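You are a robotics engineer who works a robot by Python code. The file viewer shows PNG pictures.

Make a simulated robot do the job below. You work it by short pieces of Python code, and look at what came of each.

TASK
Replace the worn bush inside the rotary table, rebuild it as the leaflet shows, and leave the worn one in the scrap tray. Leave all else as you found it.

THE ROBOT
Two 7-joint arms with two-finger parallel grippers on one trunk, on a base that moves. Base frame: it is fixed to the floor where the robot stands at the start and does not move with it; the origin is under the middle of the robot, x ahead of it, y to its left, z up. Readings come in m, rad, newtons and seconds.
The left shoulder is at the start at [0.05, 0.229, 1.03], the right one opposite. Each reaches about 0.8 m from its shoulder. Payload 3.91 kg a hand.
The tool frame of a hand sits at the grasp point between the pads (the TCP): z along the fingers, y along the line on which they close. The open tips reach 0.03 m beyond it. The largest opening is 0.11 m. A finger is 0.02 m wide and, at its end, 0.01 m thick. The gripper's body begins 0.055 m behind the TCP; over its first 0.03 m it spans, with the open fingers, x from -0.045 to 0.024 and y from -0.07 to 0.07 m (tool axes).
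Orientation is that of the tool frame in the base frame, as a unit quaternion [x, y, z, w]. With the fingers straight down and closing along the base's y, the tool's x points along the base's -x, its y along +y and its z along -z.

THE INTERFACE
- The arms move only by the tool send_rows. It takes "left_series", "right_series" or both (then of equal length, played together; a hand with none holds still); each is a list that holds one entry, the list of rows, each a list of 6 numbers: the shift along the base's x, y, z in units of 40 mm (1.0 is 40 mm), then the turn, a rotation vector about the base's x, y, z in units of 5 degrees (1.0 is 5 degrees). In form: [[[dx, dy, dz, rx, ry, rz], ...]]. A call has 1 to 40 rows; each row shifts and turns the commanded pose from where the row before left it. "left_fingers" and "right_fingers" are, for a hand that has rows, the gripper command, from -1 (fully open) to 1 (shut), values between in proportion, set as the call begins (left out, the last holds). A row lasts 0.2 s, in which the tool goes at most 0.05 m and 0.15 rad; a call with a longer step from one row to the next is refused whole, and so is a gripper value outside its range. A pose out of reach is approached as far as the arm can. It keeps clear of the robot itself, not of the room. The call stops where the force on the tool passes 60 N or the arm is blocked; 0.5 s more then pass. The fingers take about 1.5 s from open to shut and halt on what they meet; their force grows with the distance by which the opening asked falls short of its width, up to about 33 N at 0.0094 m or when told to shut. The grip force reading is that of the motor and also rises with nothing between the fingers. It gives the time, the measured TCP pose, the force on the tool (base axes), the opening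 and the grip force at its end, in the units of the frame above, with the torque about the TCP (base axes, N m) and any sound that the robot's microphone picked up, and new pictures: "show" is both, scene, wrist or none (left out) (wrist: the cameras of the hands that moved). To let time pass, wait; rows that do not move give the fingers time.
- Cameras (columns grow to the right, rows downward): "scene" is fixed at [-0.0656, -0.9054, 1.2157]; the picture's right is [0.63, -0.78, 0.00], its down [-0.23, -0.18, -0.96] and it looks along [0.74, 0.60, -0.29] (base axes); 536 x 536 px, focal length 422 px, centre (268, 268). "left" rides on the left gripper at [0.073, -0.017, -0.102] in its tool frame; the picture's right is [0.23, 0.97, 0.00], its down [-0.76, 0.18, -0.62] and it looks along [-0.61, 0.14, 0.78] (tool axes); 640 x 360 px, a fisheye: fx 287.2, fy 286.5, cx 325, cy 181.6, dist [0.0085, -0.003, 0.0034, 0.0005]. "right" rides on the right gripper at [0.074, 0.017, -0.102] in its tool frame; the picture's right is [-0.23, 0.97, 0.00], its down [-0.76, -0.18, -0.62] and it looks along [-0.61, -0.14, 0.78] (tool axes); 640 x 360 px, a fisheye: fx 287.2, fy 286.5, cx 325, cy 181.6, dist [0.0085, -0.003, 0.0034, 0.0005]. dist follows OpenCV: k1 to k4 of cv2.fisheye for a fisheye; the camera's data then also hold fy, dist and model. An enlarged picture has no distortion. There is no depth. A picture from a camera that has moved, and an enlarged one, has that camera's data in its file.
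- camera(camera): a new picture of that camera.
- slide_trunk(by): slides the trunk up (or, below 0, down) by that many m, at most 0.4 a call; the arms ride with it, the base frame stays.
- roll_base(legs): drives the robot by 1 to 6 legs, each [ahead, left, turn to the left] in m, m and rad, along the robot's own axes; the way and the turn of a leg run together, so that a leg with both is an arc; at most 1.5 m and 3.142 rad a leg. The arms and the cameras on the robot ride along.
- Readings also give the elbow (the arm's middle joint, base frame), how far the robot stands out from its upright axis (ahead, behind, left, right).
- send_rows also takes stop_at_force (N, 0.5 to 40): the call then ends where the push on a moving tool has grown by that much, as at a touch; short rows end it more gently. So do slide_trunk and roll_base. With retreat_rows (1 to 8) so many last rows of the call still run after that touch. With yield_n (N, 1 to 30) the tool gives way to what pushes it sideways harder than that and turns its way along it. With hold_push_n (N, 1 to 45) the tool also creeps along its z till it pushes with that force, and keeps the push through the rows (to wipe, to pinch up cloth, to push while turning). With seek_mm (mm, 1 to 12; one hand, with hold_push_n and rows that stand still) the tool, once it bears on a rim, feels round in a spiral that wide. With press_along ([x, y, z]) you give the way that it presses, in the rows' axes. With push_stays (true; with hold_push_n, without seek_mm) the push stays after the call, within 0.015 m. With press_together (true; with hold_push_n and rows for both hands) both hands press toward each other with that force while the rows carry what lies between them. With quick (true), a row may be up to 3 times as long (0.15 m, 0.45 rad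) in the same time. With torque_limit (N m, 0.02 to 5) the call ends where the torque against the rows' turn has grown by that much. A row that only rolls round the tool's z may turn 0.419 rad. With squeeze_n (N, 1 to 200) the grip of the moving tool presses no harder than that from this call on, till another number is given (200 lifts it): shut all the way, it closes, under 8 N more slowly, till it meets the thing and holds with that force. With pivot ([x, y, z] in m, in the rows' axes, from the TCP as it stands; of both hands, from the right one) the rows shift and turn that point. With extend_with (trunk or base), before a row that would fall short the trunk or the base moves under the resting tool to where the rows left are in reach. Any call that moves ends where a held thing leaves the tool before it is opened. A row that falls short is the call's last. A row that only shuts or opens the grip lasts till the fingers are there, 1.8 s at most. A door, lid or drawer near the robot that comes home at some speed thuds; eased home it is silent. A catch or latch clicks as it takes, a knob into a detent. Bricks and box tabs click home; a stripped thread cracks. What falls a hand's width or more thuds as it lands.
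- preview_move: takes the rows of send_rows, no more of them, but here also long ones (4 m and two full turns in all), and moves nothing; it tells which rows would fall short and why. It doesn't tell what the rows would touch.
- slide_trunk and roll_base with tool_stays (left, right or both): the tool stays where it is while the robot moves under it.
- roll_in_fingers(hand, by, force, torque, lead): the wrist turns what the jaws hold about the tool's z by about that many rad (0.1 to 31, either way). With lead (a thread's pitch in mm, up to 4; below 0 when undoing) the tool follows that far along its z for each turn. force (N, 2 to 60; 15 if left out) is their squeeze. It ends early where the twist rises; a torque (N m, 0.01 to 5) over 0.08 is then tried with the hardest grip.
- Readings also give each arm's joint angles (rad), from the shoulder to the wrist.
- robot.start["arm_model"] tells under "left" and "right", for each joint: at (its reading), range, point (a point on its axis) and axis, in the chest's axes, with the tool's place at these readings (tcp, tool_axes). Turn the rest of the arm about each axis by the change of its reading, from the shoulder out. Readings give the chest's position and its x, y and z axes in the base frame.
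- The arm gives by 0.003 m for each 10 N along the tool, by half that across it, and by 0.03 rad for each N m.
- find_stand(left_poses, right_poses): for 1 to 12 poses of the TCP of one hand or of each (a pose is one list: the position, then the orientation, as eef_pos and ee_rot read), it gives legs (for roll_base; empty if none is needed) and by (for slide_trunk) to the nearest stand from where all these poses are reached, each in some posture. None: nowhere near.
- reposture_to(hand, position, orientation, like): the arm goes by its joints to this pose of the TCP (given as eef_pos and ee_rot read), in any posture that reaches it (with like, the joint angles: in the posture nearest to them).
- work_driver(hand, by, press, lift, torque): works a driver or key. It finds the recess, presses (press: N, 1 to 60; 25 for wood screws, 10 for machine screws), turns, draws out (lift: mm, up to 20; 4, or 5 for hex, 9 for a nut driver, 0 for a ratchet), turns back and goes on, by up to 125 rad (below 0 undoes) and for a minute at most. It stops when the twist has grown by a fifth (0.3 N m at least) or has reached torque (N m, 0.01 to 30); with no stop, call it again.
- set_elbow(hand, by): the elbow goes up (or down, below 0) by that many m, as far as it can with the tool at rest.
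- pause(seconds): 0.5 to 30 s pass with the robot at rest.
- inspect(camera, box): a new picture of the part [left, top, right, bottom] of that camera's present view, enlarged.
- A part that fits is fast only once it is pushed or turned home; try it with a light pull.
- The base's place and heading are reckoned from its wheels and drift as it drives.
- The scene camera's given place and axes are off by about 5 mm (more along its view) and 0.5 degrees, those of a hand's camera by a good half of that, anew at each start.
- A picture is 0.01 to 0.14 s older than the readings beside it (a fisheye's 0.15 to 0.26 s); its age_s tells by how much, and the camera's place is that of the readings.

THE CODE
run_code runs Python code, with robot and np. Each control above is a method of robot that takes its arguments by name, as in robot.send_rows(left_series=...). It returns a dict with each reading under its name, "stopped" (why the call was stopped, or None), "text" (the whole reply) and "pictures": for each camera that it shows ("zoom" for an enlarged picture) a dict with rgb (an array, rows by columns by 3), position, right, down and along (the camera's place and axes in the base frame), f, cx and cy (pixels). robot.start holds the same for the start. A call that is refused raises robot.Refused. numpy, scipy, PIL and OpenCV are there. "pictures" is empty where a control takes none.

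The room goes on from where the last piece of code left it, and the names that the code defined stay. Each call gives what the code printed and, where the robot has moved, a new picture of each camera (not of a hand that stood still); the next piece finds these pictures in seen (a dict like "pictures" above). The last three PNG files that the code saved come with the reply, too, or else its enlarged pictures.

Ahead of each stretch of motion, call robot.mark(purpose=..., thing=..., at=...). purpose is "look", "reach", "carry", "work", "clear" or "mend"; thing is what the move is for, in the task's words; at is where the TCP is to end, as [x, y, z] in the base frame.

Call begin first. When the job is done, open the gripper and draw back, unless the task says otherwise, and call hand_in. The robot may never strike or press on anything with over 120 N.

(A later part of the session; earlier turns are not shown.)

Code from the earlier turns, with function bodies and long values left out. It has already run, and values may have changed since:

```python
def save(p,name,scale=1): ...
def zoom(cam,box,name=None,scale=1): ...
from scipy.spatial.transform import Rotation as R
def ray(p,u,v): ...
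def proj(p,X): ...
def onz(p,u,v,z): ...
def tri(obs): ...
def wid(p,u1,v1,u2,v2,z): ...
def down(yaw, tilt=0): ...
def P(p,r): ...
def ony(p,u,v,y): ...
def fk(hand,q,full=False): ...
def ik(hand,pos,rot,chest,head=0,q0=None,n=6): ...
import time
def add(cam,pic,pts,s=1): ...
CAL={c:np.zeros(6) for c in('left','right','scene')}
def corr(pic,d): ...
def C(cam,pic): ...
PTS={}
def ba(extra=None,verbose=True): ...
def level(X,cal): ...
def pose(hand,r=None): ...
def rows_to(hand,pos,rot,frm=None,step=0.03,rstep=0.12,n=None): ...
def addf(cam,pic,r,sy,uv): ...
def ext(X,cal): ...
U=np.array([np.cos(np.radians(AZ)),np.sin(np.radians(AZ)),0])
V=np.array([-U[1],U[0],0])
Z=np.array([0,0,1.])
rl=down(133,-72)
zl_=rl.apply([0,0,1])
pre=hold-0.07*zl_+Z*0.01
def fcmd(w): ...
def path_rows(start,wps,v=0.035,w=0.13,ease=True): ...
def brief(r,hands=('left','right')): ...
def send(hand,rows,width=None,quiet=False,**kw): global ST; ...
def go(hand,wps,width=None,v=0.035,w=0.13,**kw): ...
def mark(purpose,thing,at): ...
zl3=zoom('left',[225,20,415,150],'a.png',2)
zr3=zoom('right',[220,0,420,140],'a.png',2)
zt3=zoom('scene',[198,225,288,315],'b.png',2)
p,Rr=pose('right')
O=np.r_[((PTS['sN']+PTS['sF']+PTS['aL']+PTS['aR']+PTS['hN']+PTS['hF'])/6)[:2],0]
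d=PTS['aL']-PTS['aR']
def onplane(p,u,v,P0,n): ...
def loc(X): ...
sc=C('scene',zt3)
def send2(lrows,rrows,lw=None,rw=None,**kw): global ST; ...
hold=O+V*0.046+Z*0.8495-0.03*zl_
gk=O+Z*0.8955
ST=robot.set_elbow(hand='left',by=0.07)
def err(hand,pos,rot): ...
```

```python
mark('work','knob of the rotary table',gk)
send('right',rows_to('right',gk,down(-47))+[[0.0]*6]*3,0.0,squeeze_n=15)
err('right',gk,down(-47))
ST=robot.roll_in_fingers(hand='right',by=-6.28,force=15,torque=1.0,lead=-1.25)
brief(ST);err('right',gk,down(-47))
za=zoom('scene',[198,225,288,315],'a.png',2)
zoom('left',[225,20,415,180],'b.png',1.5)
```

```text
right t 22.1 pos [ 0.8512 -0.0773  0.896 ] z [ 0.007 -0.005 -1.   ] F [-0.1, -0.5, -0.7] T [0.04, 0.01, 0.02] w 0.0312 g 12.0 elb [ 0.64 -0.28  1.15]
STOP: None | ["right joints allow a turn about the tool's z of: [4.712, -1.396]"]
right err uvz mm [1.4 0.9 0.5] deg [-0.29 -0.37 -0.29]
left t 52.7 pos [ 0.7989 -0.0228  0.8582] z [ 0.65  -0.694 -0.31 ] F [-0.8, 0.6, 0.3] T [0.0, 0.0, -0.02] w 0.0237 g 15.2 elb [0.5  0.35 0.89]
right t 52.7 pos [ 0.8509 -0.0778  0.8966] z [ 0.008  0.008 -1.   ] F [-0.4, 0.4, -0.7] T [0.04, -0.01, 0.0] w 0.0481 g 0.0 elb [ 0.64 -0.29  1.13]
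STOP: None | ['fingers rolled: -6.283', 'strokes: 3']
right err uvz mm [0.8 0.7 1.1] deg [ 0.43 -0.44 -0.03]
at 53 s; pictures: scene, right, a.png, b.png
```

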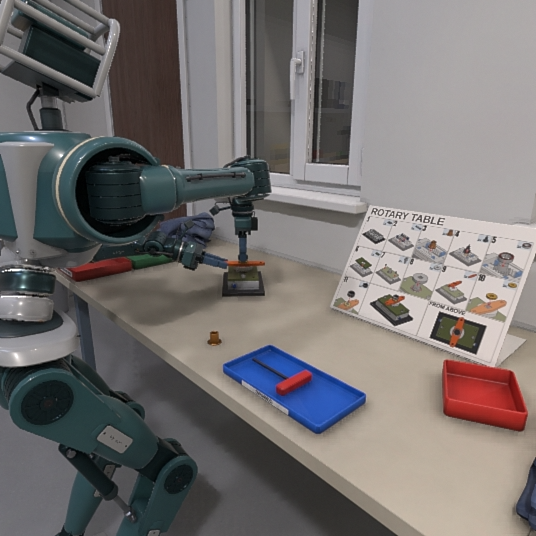

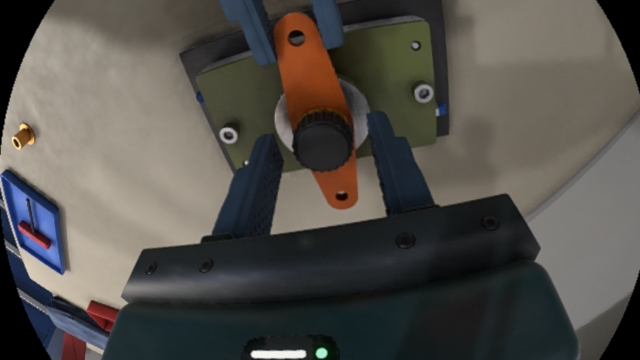

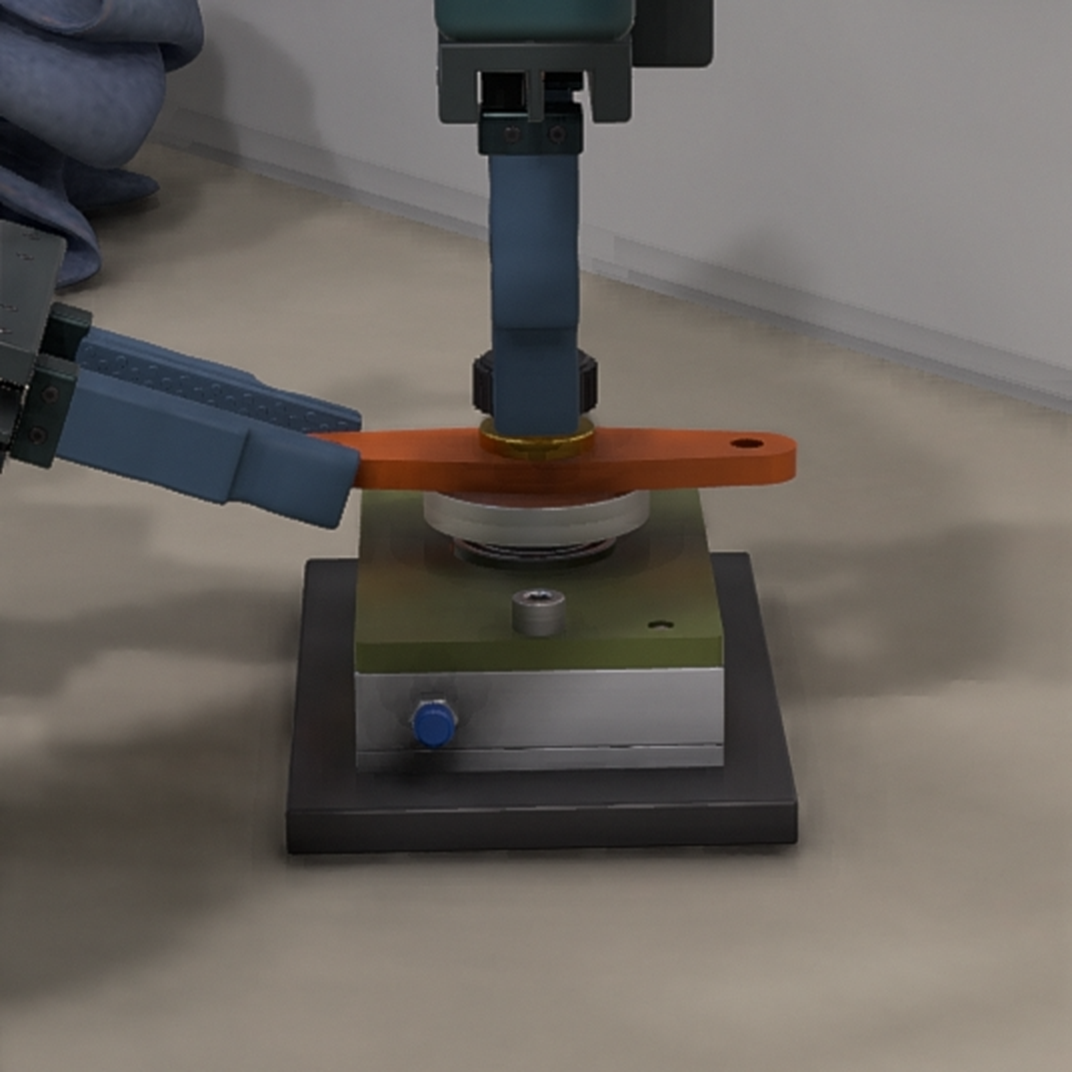

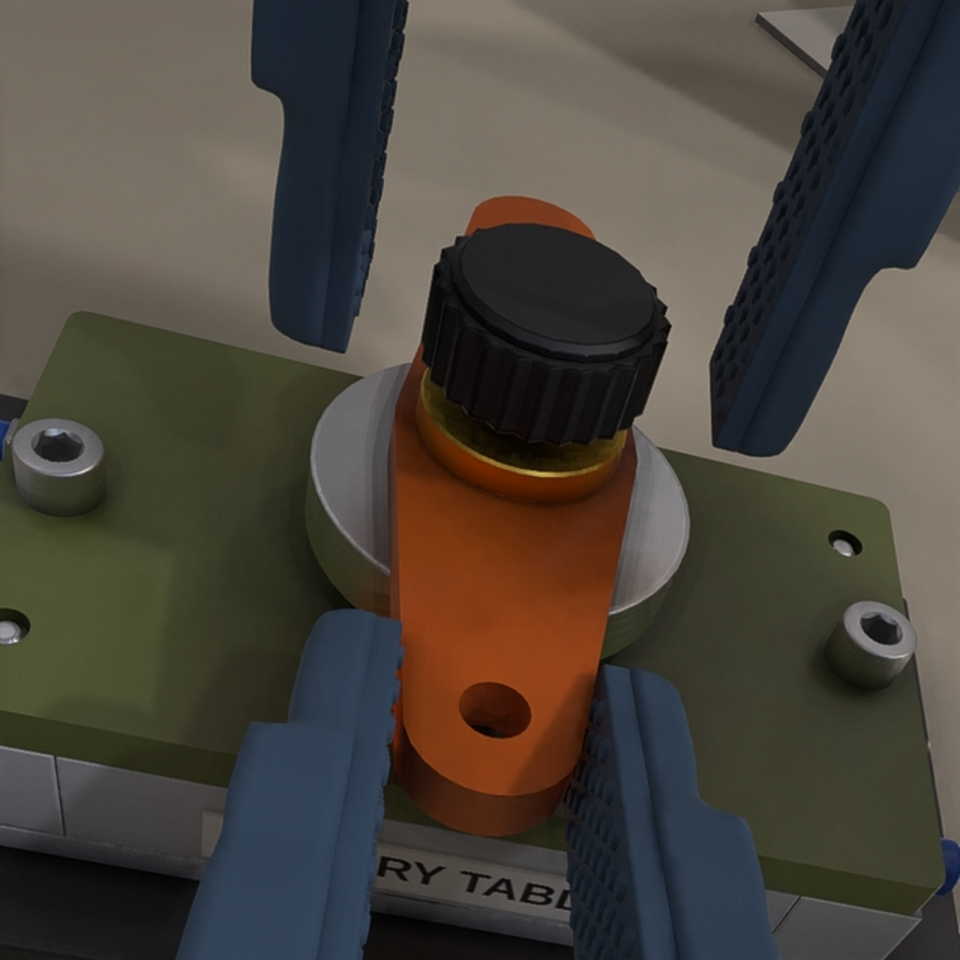

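```python
t0=time.time()
ST=robot.roll_in_fingers(hand='right',by=-31,force=15,torque=0.5,lead=-1.25)
brief(ST);err('right',gk,down(-47));print(time.time()-t0)
za=zoom('scene',[198,225,288,315],'a.png',2)
zoom('left',[225,0,415,160],'b.png',1.5)
```

```text
left t 124.2 pos [ 0.7989 -0.0241  0.8574] z [ 0.653 -0.691 -0.311] F [0.7, 0.0, 0.5] T [0.02, 0.04, 0.05] w 0.0237 g 15.6 elb [0.5  0.35 0.89]
right t 124.2 pos [ 0.8504 -0.0787  0.8993] z [-0.01  -0.003 -1.   ] F [-0.2, 0.3, 0.3] T [0.01, 0.02, 0.03] w 0.048 g 0.0 elb [ 0.64 -0.29  1.12]
STOP: None | ['fingers rolled: -16.755', 'strokes: 6']
right err uvz mm [-0.1  0.4  3.8] deg [ 0.13  0.6  59.52]
213.48248291015625
at 124 s; pictures: scene, right, a.png, b.png
```

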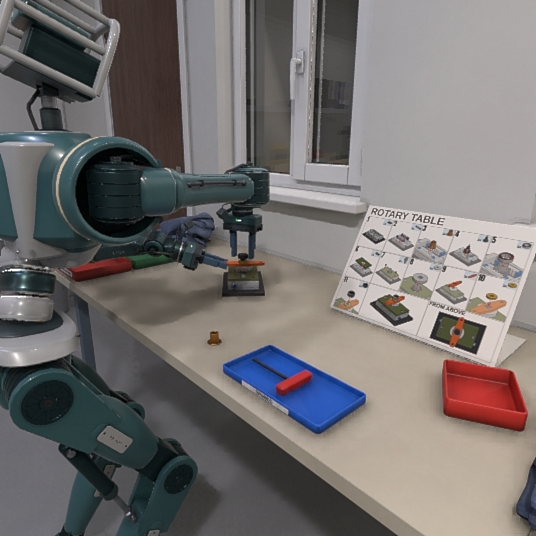

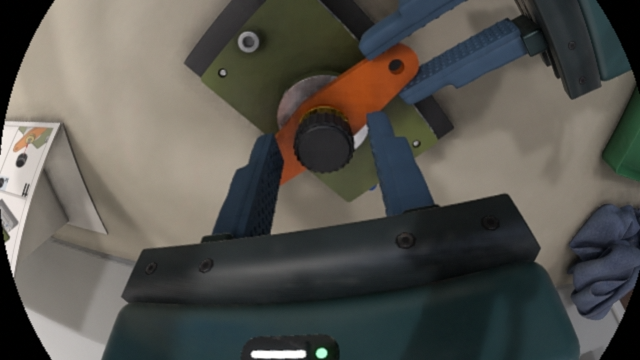

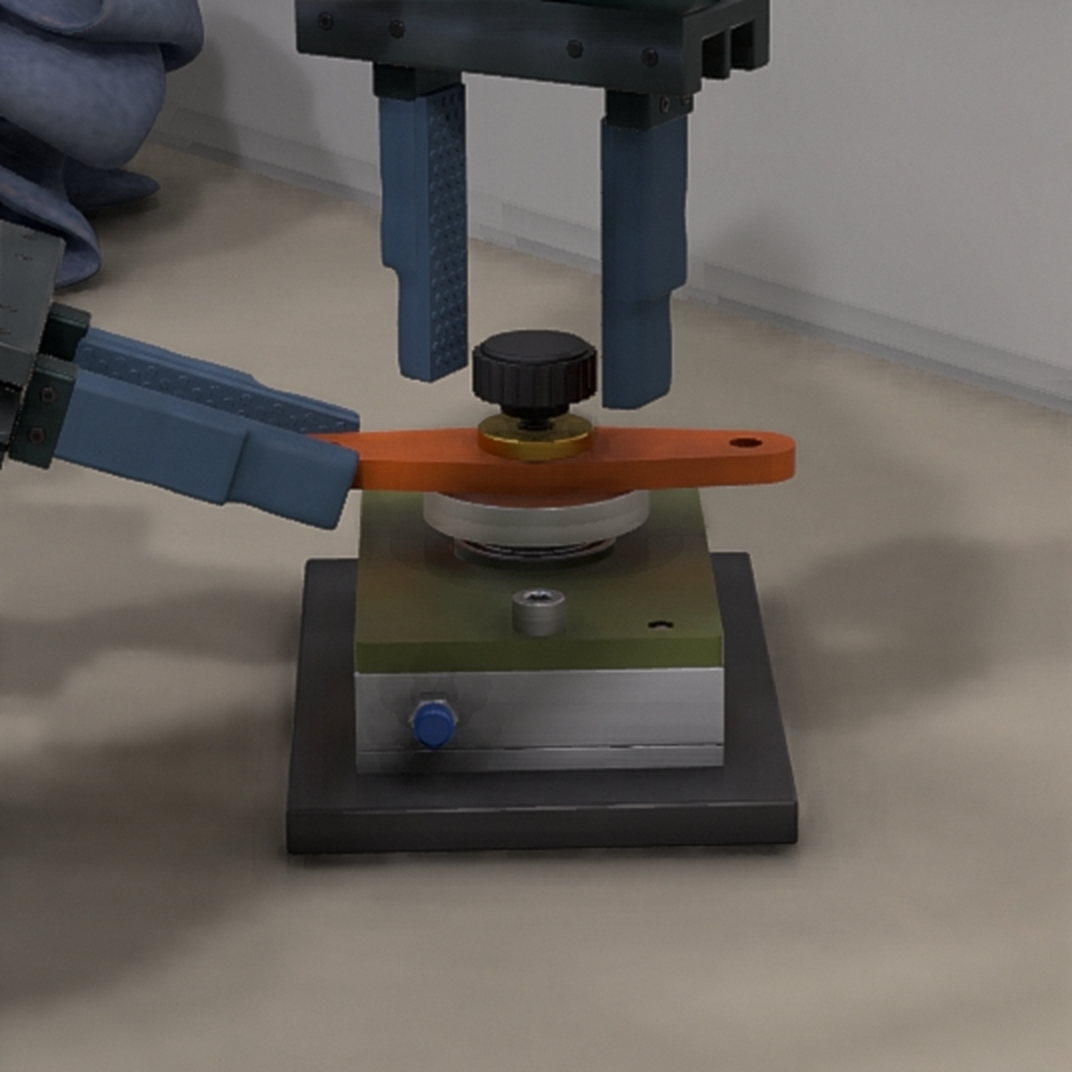

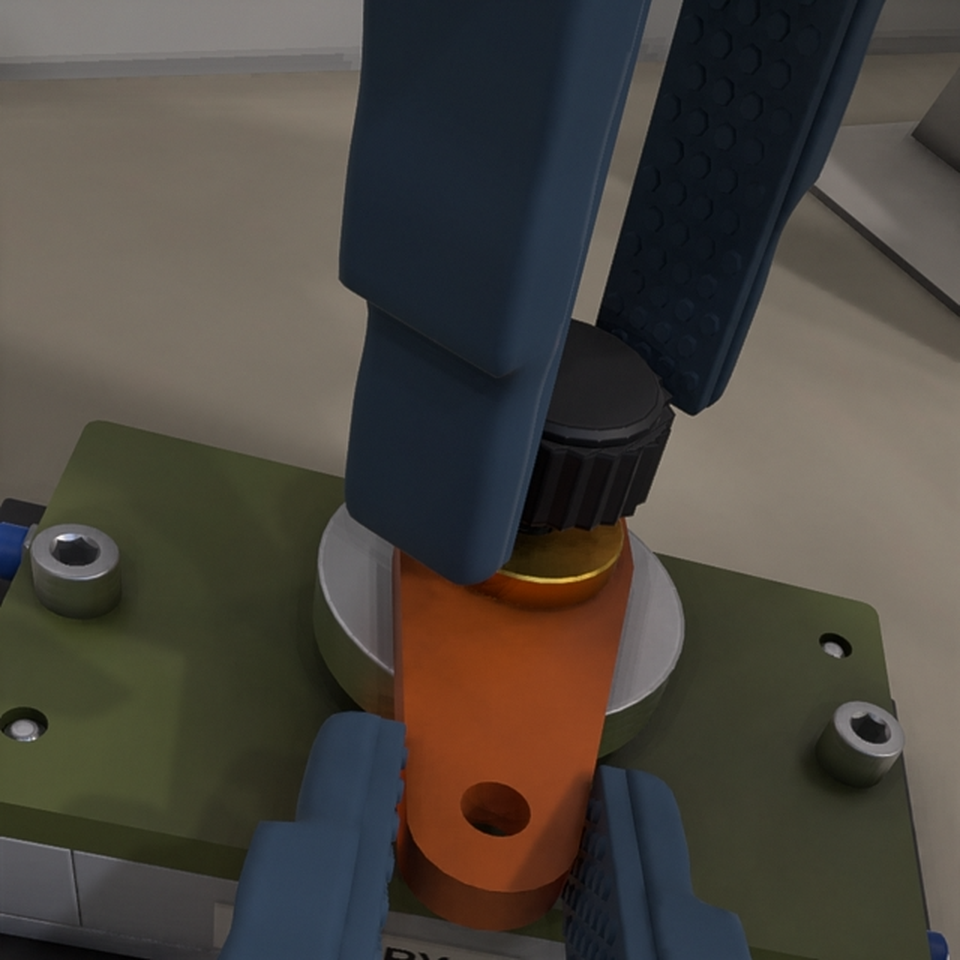

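```python
t0=time.time()
ST=robot.roll_in_fingers(hand='right',by=-31,force=15,lead=-1.25)
brief(ST);err('right',gk,down(-47));print(time.time()-t0)
za=zoom('scene',[198,225,288,315],'a.png',2)
```

```text
left t 141.1 pos [ 0.7988 -0.0241  0.8574] z [ 0.653 -0.691 -0.311] F [-0.3, 0.4, -0.2] T [-0.01, 0.04, 0.07] w 0.0237 g 15.8 elb [0.5  0.35 0.88]
right t 141.1 pos [ 0.8528 -0.0773  0.9065] z [-0.008 -0.005 -1.   ] F [0.3, 0.2, 0.0] T [0.03, 0.02, 0.05] w 0.0311 g 11.9 elb [ 0.64 -0.29  1.12]
STOP: it has come off its thread and is still held | ['fingers rolled: -3.142', 'strokes: 2', 'stopped: it has come off its thread and is still held']
right err uvz mm [ 2.6 -0.2 11. ] deg [-0.03  0.54 59.63]
52.15250372886658
at 141 s; pictures: scene, right, a.png
```

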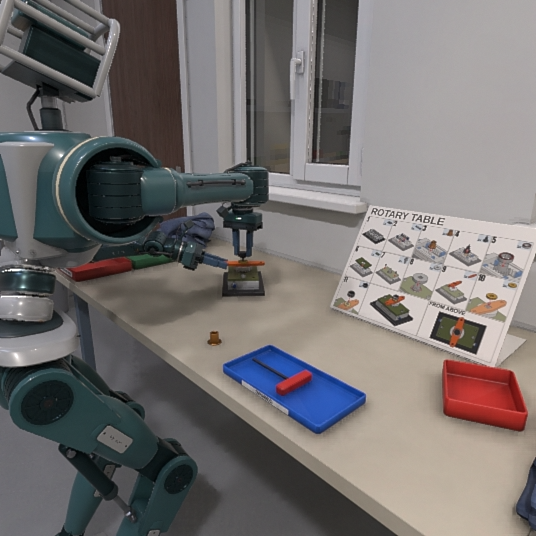

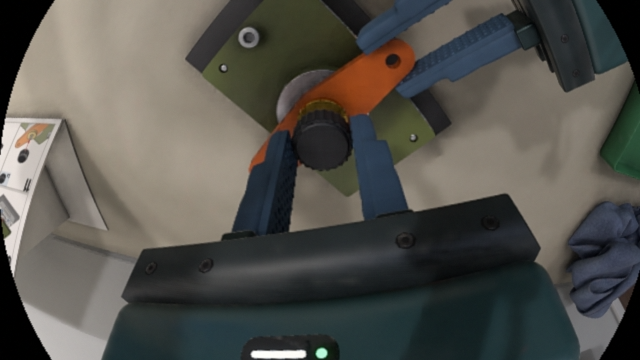

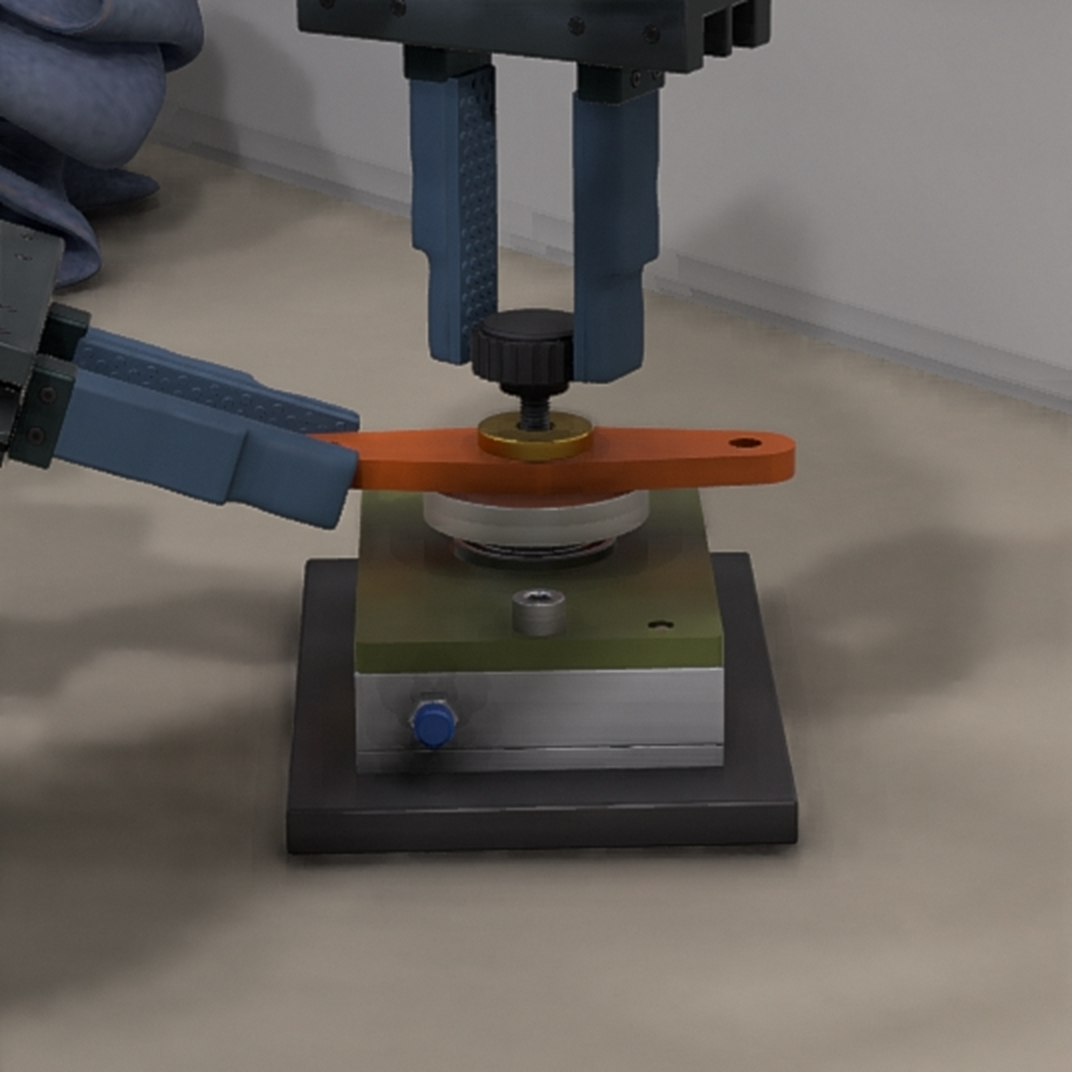

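```python
def W(u,v,z): return O+U*u+V*v+Z*z
SPOT=dict(knob=(-0.36,-0.13),washer=(-0.34,-0.06),arm=(-0.27,0.03),disc=(-0.18,0.02),lid=(-0.2,-0.105),pinion=(-0.17,0.125))
R47=down(-47)
p,_r=pose('right')
print(loc(p))
tgt=W(*SPOT['knob'],0.828)
mark('carry','knob of the rotary table',tgt)
rr=path_rows(pose('right'),[(p+Z*0.022,_r),(W(-0.04,-0.015,0.94),down(0)),(W(*SPOT['knob'],0.87),R47),(tgt,R47)],v=0.03)
pre2=pre+Z*0.02
lr=[[0.0]*6]*3+path_rows(pose('left'),[(pre2,rl)],v=0.02)
print(robot.preview_move(right_series=[rr])['text'])
send2(lr,rr,lw=0.05)
err('right',tgt,R47);err('left',pre2,rl)
send('right',[[0,0,-0.002/0.04,0,0,0]]*8,stop_at_force=3)
err('right',tgt,R47)
```

```text
[ 0.0026 -0.0002  0.9065]
every row is in reach
left t 145.6 pos [0.7551 0.0271 0.9051] z [ 0.645 -0.698 -0.31 ] F [1.0, -1.0, 0.5] T [0.03, 0.0, 0.0] w 0.0498 g 0.0 elb [0.45 0.39 0.9 ]
right t 145.6 pos [ 0.6756 -0.4207  0.827 ] z [ 0.003  0.001 -1.   ] F [0.2, -0.2, 0.4] T [0.0, 0.0, -0.01] w 0.0311 g 12.8 elb [ 0.42 -0.56  1.1 ]
STOP: None | ["left joints allow a turn about the tool's z of: [3.491, -2.269]", "right joints allow a turn about the tool's z of: [4.712, -1.222]"]
right err uvz mm [-1.2 -0.5 -1. ] deg [ 0.06 -0.15  0.33]
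left err uvz mm [0.  0.4 0.2] deg [ 0.11 -0.01 -0.3 ]
right t 147.8 pos [ 0.6766 -0.42    0.8163] z [ 0.003  0.001 -1.   ] F [0.0, -0.4, -0.2] T [-0.05, 0.0, -0.01] w 0.0311 g 12.0 elb [ 0.43 -0.56  1.1 ]
STOP: stopped in row 8 (right hand): the force on the tool changed by as much as was asked; the commanded pose now lies on the row's line, as far along as the tool got | ["right joints allow a turn about the tool's z of: [4.712, -1.222]", "stopped in row 8 (right hand): the force on the tool changed by as much as was asked; the commanded pose now lies on the row's line, as far along as the tool got"]
right err uvz mm [ -0.   -0.7 -11.7] deg [ 0.06 -0.15  0.33]
at 148 s; pictures: scene, right, left
```

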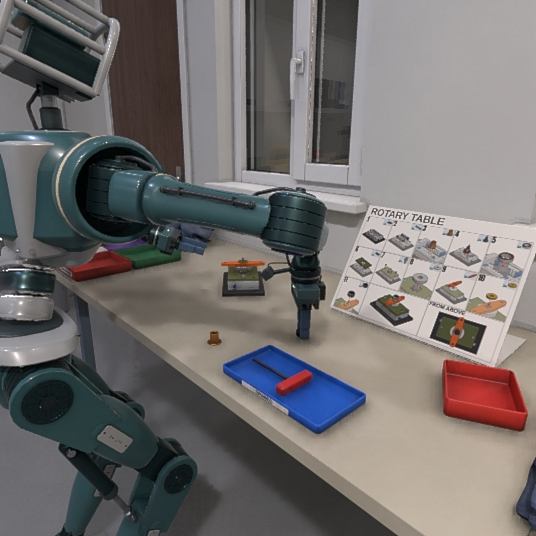

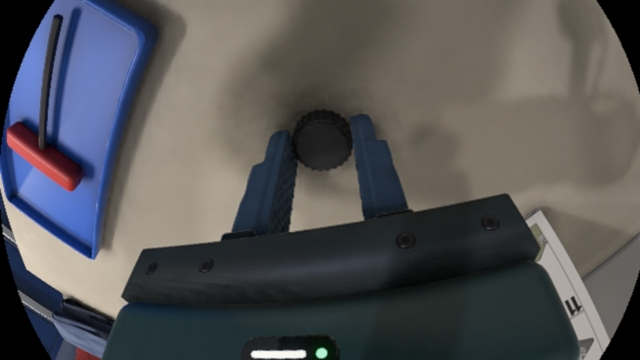

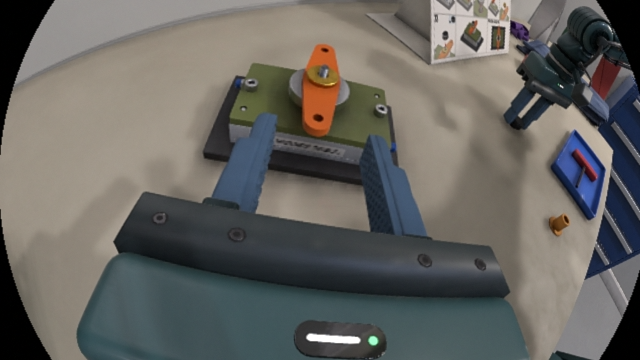

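```python
zk=zoom('scene',[278,300,328,350],'a.png',1.5)
zkey1=zoom('right',[0,0,170,200],'b.png',1.5)
zs_=zoom('scene',[213,240,273,300],'c.png',2)
zl4=zoom('left',[225,20,415,190])
```

```text
at 148 s; pictures: a.png, b.png, c.png
```

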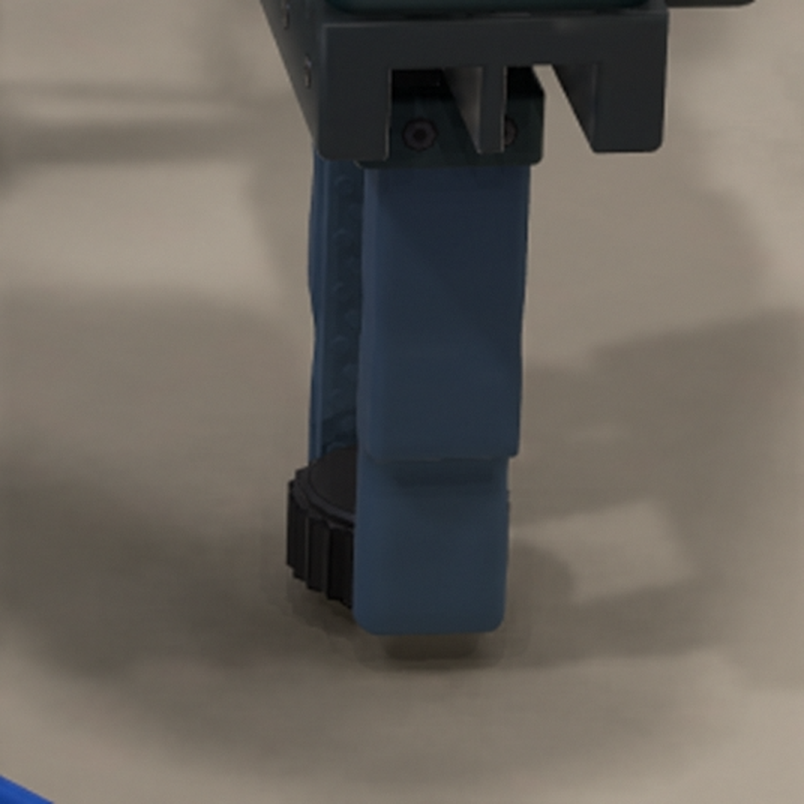

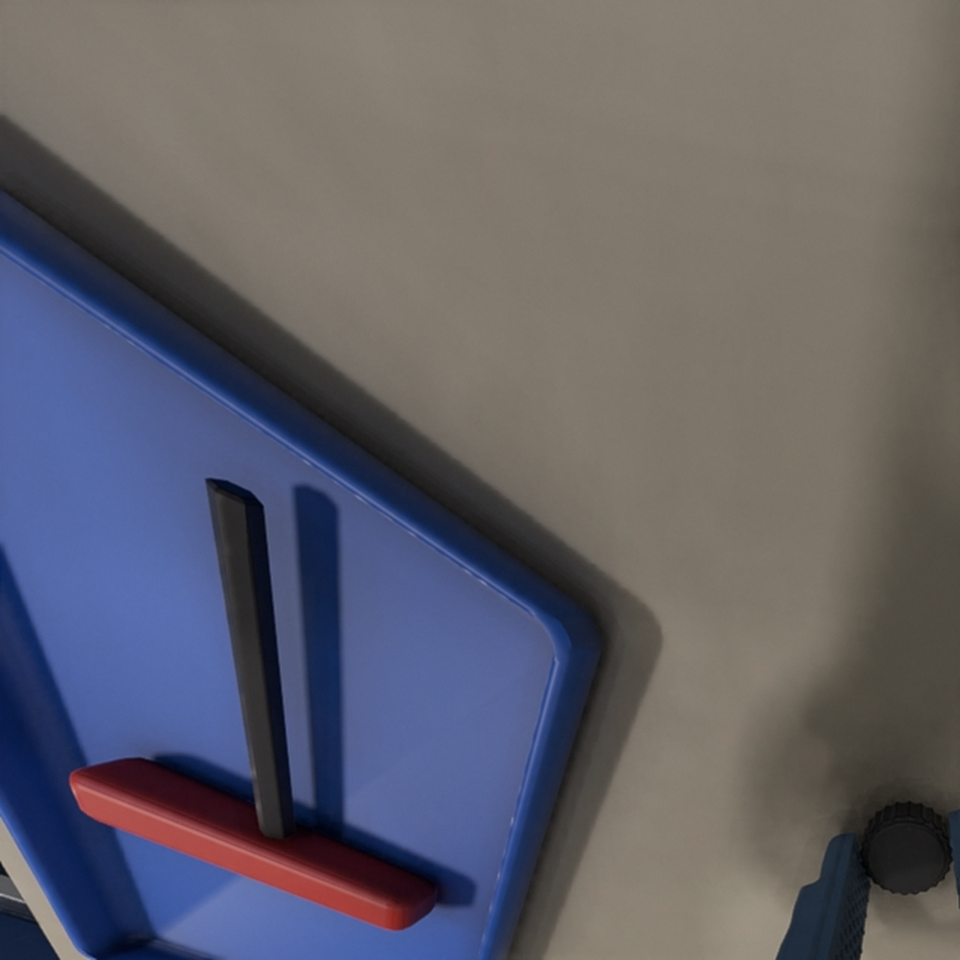

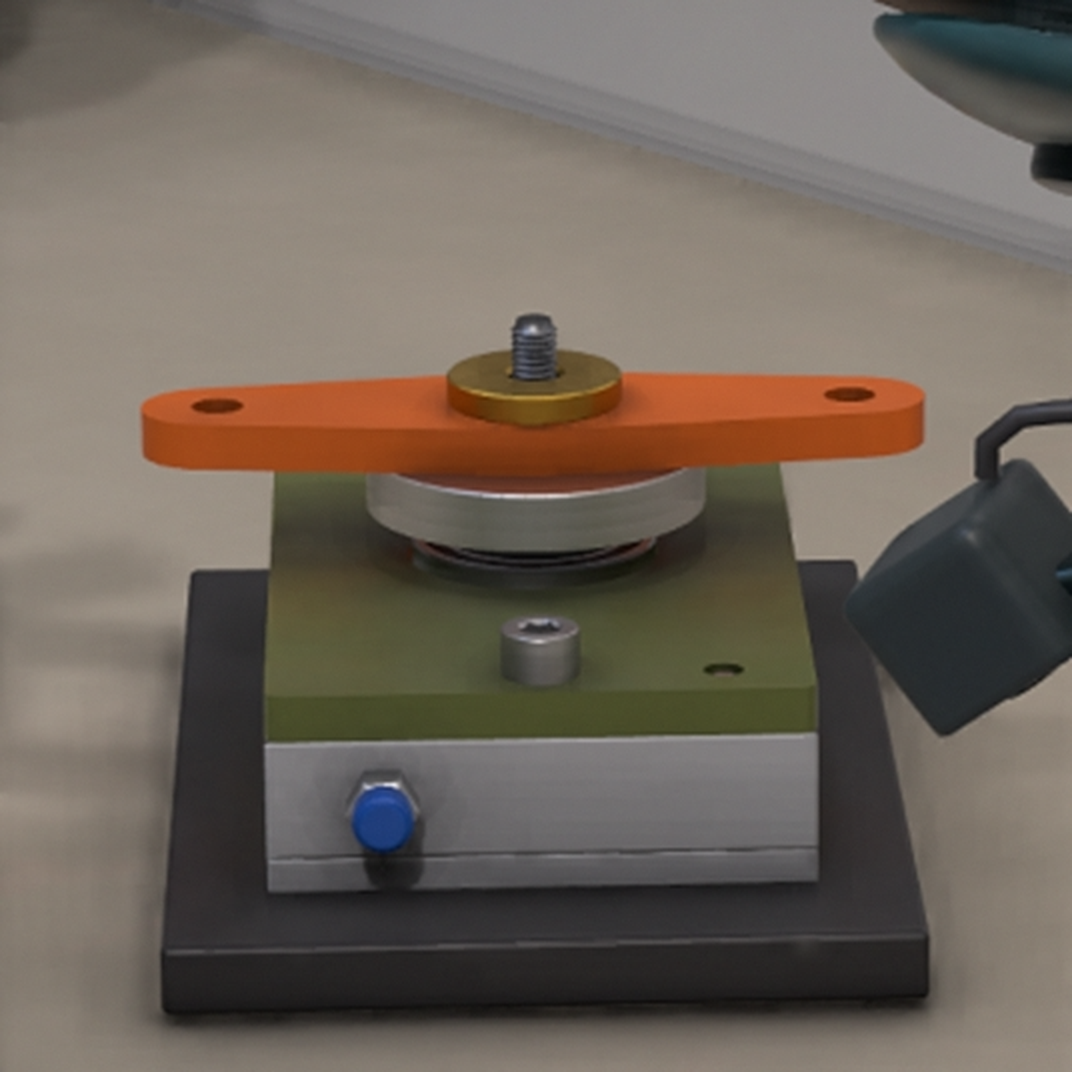

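```python
PARK={}; PARK['knob']=pose('right')
CMD={h:pose(h) for h in('left','right')}
def adv(hand,rows):
    p,r=CMD[hand]
    for a in rows: p=p+np.array(a[:3])*0.04; r=R.from_rotvec(np.radians(np.array(a[3:])*5))*r
    CMD[hand]=(p,r)
def brief(r,hands=('left','right')):
    for h in hands:
        p,Rr=pose(h,r); F=np.array(r[h+'_contact_force']); e=p-CMD[h][0]; er=np.degrees((Rr*CMD[h][1].inv()).as_rotvec())
        print(h,'t',r['time'],'uvz',loc(p).round(4),'e',(np.array([e@U,e@V,e[2]])*1000).round(1),np.array([er@U,er@V,er[2]]).round(2),'F',np.array([F@U,F@V,F[2]]).round(1),'T',r[h+'_torque'],'w',r[h+'_width'],'g',r[h+'_gripper_force'],'elb',np.round(r[h+'_elbow'],2))
    known=('time','left_','right_','trunk','robot x','stands','chest','left joints allow','right joints allow')
    ex=[l for l in r['text'].split('\n') if not l.startswith(known)]
    if ex: print('  >>',ex)
def send(hand,rows,width=None,quiet=False,**kw):
    global ST
    a={hand+'_series':[rows]}
    if width is not None: a[hand+'_fingers']=fcmd(width)
    ST=robot.send_rows(**a,**kw)
    adv(hand,rows)
    if ST['stopped'] or any(k in kw for k in('hold_push_n','yield_n','seek_mm')): CMD[hand]=pose(hand)
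    if not quiet: brief(ST,(hand,))
    return ST
def go(hand,wps,width=None,v=0.035,w=0.13,pre=0,post=0,**kw):
    return send(hand,[[0.0]*6]*pre+path_rows(CMD[hand],wps,v,w)+[[0.0]*6]*post,width,**kw)
def send2(lrows,rrows,lw=None,rw=None,**kw):
    global ST
    n=max(len(lrows),len(rrows)); z=[[0.0]*6]
    a=dict(left_series=[lrows+z*(n-len(lrows))],right_series=[rrows+z*(n-len(rrows))])
    if lw is not None: a['left_fingers']=fcmd(lw)
    if rw is not None: a['right_fingers']=fcmd(rw)
    ST=robot.send_rows(**a,**kw); adv('left',lrows); adv('right',rrows)
    if ST['stopped']:
        for h in CMD: CMD[h]=pose(h)
    brief(ST); return ST
def grip(hand,width,n=1,**kw): return send(hand,[[0.0]*6]*n,width,**kw)
mark('clear','knob of the rotary table',W(*SPOT['knob'],0.85))
grip('right',0.044)
tgt=W(0,0,0.8875)
mark('reach','washer of the rotary table',tgt)
go('right',[(W(*SPOT['knob'],0.86),R47),(W(-0.06,-0.02,0.925),R47),(W(0,0,0.915),R47),(tgt,R47)],v=0.03)
za=zoom('scene',[213,240,273,300],'a.png',2)
zb=zoom('left',[270,30,370,130],'b.png',1.5)
zc=zoom('right',[240,70,400,230],'c.png',1.5)
```

```text
right t 148.4 uvz [-0.3601 -0.1307  0.8162] e [-0.1 -0.1 -0.1] [0. 0. 0.] F [-0.1  0.8  0.1] T [0.0, 0.03, -0.03] w 0.0443 g 0.1 elb [ 0.43 -0.56  1.1 ]
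right t 152.4 uvz [-0.0007 -0.0009  0.8861] e [-0.7 -0.9 -1.4] [ 0.06  0.15 -0.29] F [ 0.1 -0.1  0. ] T [0.03, 0.01, 0.0] w 0.0443 g 0.1 elb [ 0.64 -0.29  1.1 ]
at 152 s; pictures: scene, right, a.png, b.png, c.png
```

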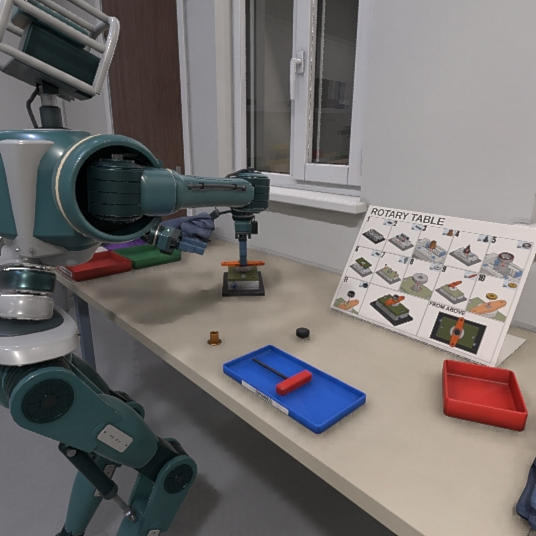

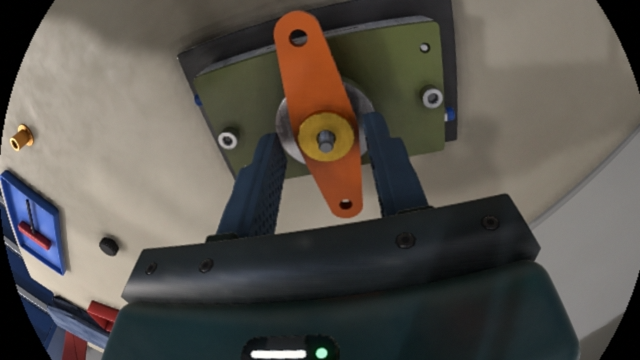

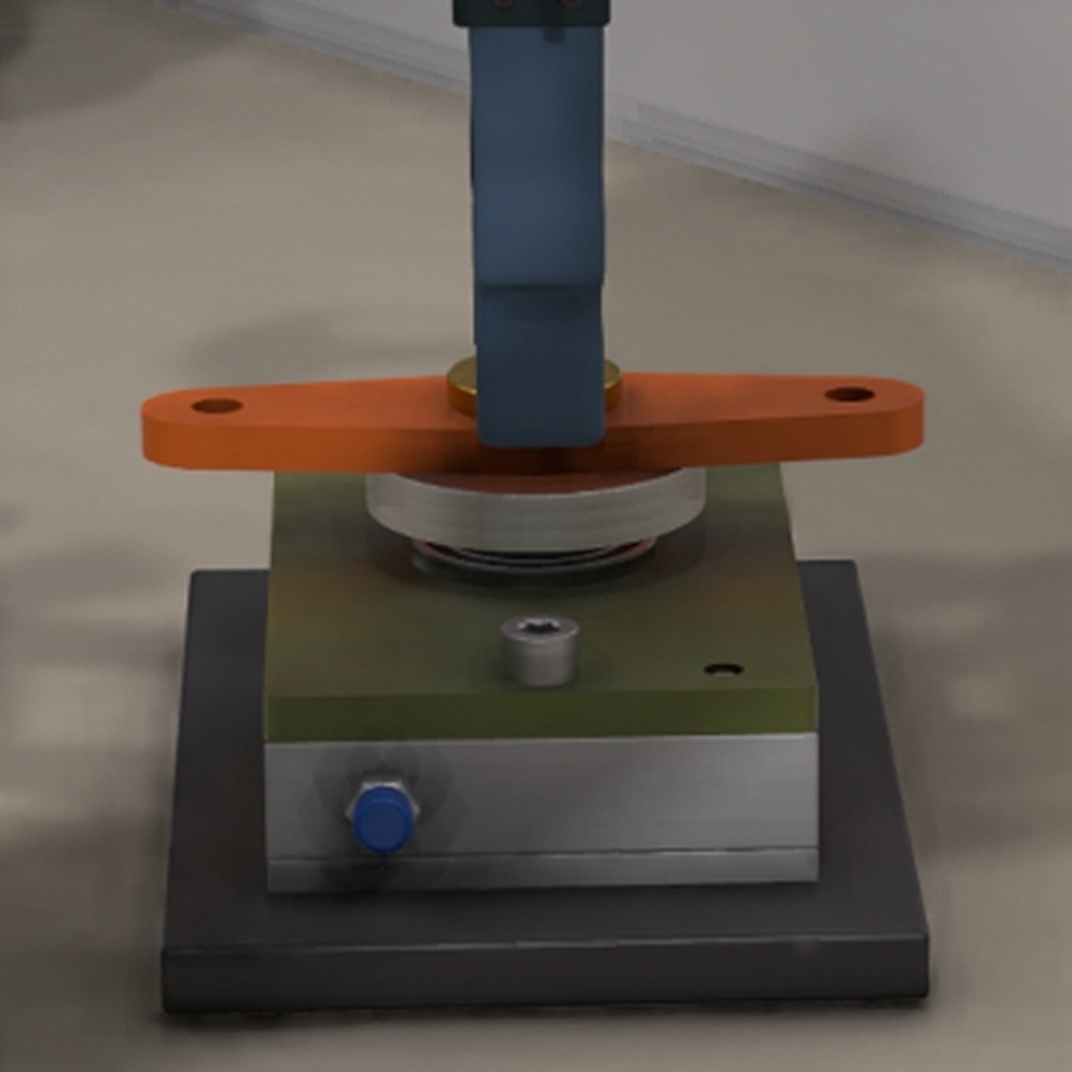

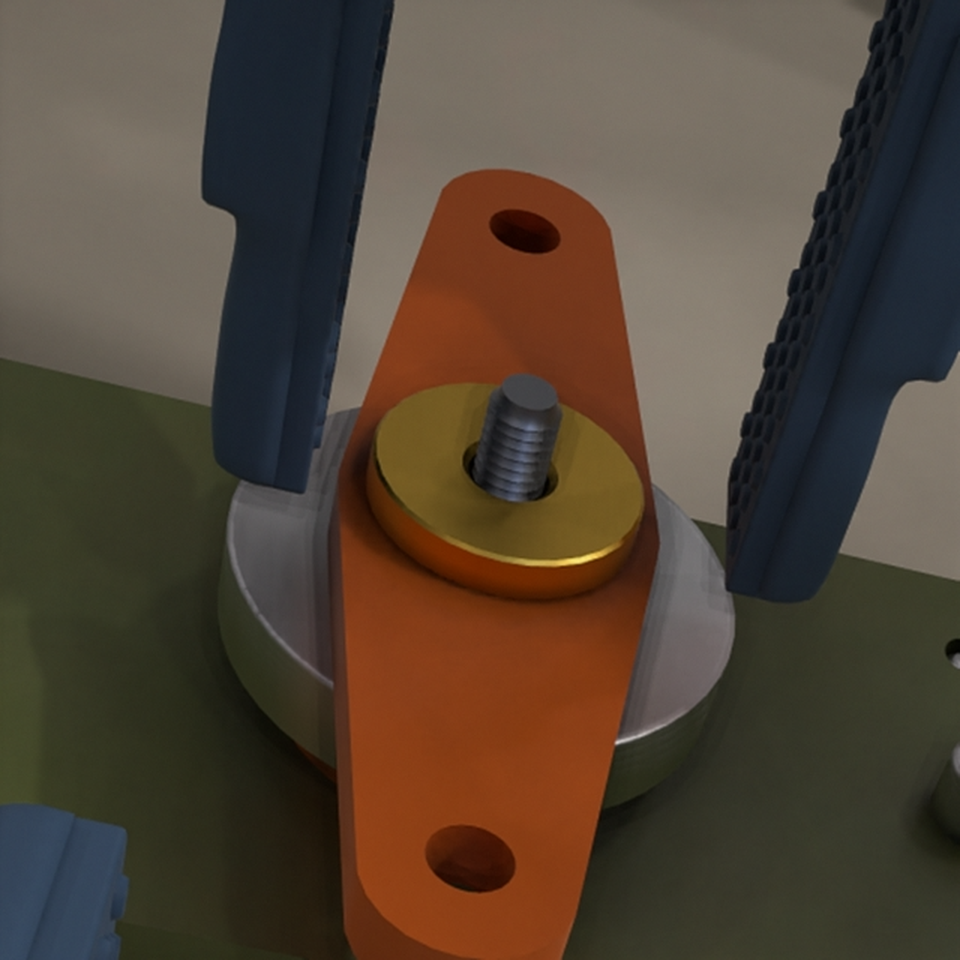

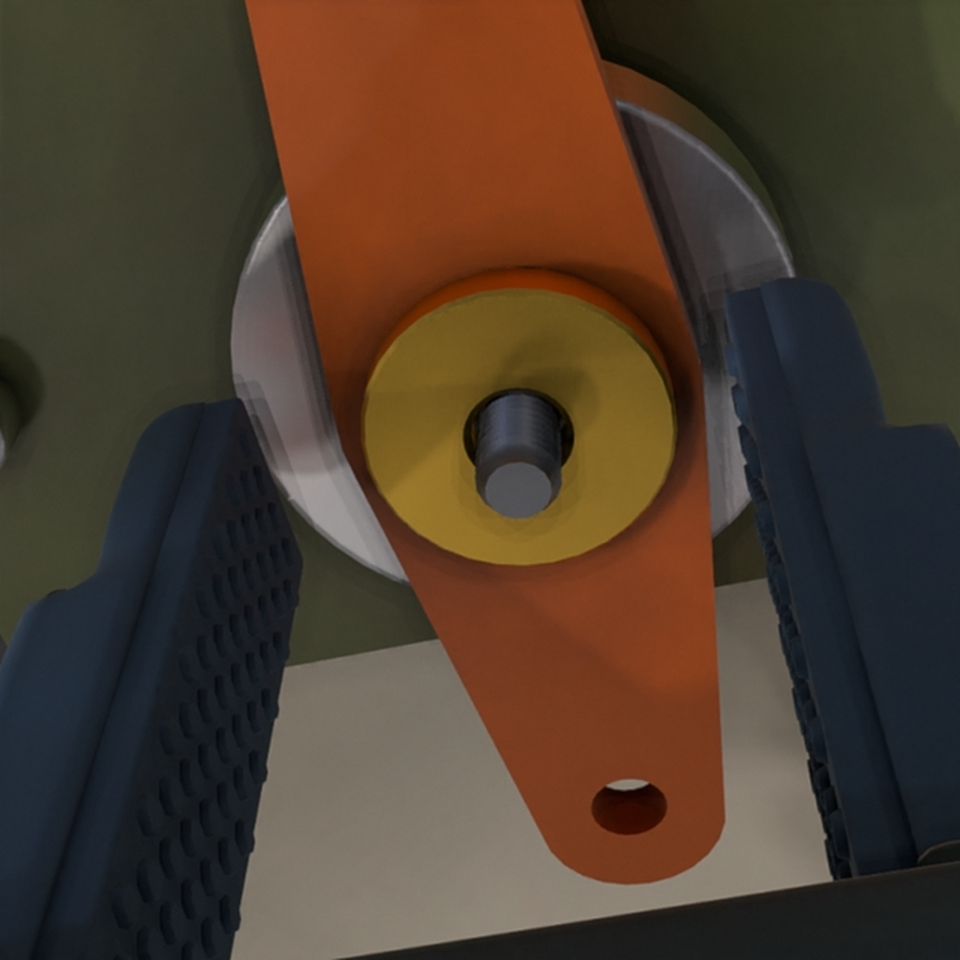

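```python
def T2(obs):
    X,e=tri([(C(c,p),u/s,v/s) for c,p,u,v,s in obs]); return loc(X).round(4),e
for n,a,b in (('tip+',(305,493),(727,294)),('tip-',(727,592),(241,399)),('washer',(510,470),(518,428)),('stud',(529,393),(516,490)),('aR',(525,231),(629,807))):
    print(n,T2([('left',zb,*a,1.5),('right',zc,*b,1.5)]))
p,Rr=pose('right'); print(loc(p+Rr.apply([0.01,0.0221,0.03])))
```

```text
tip+ (array([0.0222, 0.0102, 0.8591]), [0.0008, 0.0008])
tip- (array([-0.0226,  0.0102,  0.859 ]), [0.0005, 0.0005])
washer (array([0.0019, 0.0035, 0.8626]), [0.0007, 0.0007])
stud (array([0.0016, 0.0023, 0.8711]), [0.0009, 0.0009])
aR (array([ 0.0026, -0.0479,  0.8585]), [0.0008, 0.0008])
[0.0213 0.009  0.8561]
at 152 s; pictures: none, as the robot has not moved
```

```python
def OZ(c,p,u,v,z,s=1): return loc(onz(C(c,p),u/s,v/s,z)).round(4)
print('washer',OZ('right',zc,519,427,0.860,1.5),'aR',OZ('right',zc,629,807,0.8553,1.5),'stud',OZ('right',zc,516,490,0.8705,1.5))
print('washer L',OZ('left',zb,510,470,0.860,1.5),'aL',OZ('left',zb,470,858,0.8553,1.5),'aR',OZ('left',zb,525,231,0.8553,1.5))
print('stud',T2([('scene',zs_,534,318,2),('right',zc,516,490,1.5)]),'washer',T2([('scene',zs_,534.5,373,2),('right',zc,519,427,1.5)]),'aR',T2([('scene',zs_,849,394,2),('right',zc,629,807,1.5)]))
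print(proj(C('right',zc),p+Rr.apply([[0.01,0.0221,0.03],[0.01,-0.0221,0.03],[-0.01,-0.0221,0.03]]))*1.5)
print(proj(C('scene',za),p+Rr.apply([[0.01,-0.03,0.03],[-0.01,-0.03,0.03]]))*2)
print(ST['chest position'],ST['robot x, y, heading'])
```

```text
washer [0.0009 0.0021 0.86  ] aR [ 0.0013 -0.051   0.8553] stud [0.0006 0.0019 0.8705]
washer L [ 0.0023 -0.0001  0.86  ] aL [0.0015 0.0533 0.8553] aR [ 0.0031 -0.0533  0.8553]
stud (array([0.0005, 0.    , 0.8691]), [0.0009, 0.0009]) washer (array([0.0009, 0.0003, 0.8592]), [0.0012, 0.0012]) aR (array([ 0.0013, -0.0533,  0.8544]), [0.0011, 0.0011])
[[724.9306 291.7654]
 [251.5082 392.2518]
 [316.2339 566.264 ]]
[[477.8563 448.3032]
 [598.9896 446.9632]]
[0.3176, -0.0333, 1.1325] [0.3128, -0.0327, -0.157]
at 152 s; pictures: none, as the robot has not moved
```

```python
mark('reach','washer of the rotary table',W(0.001,0.0005,0.8862))
go('right',[(CMD['right'][0]+U*0.0015+V*0.0015,R47)])
grip('right',0.0,n=4,squeeze_n=10)
GR={}; GR['washer']=pose('right'); GC={'washer':CMD['right']}
zc=zoom('right',[240,70,400,230],'c.png',1.5); REF={'washer':zc}
```

```text
right t 153.1 uvz [0.0018 0.0008 0.8873] e [ 0.3 -0.7 -0.2] [ 0.06  0.15 -0.29] F [-0.7  0.5  0.2] T [-0.02, -0.03, 0.0] w 0.0443 g 0.1 elb [ 0.64 -0.29  1.1 ]
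right t 155.0 uvz [0.0017 0.0008 0.8872] e [ 0.2 -0.7 -0.3] [ 0.06  0.15 -0.29] F [-1.   1.2 -0.3] T [-0.02, -0.01, -0.03] w 0.0293 g 8.3 elb [ 0.64 -0.29  1.1 ]
at 155 s; pictures: scene, right, c.png
```

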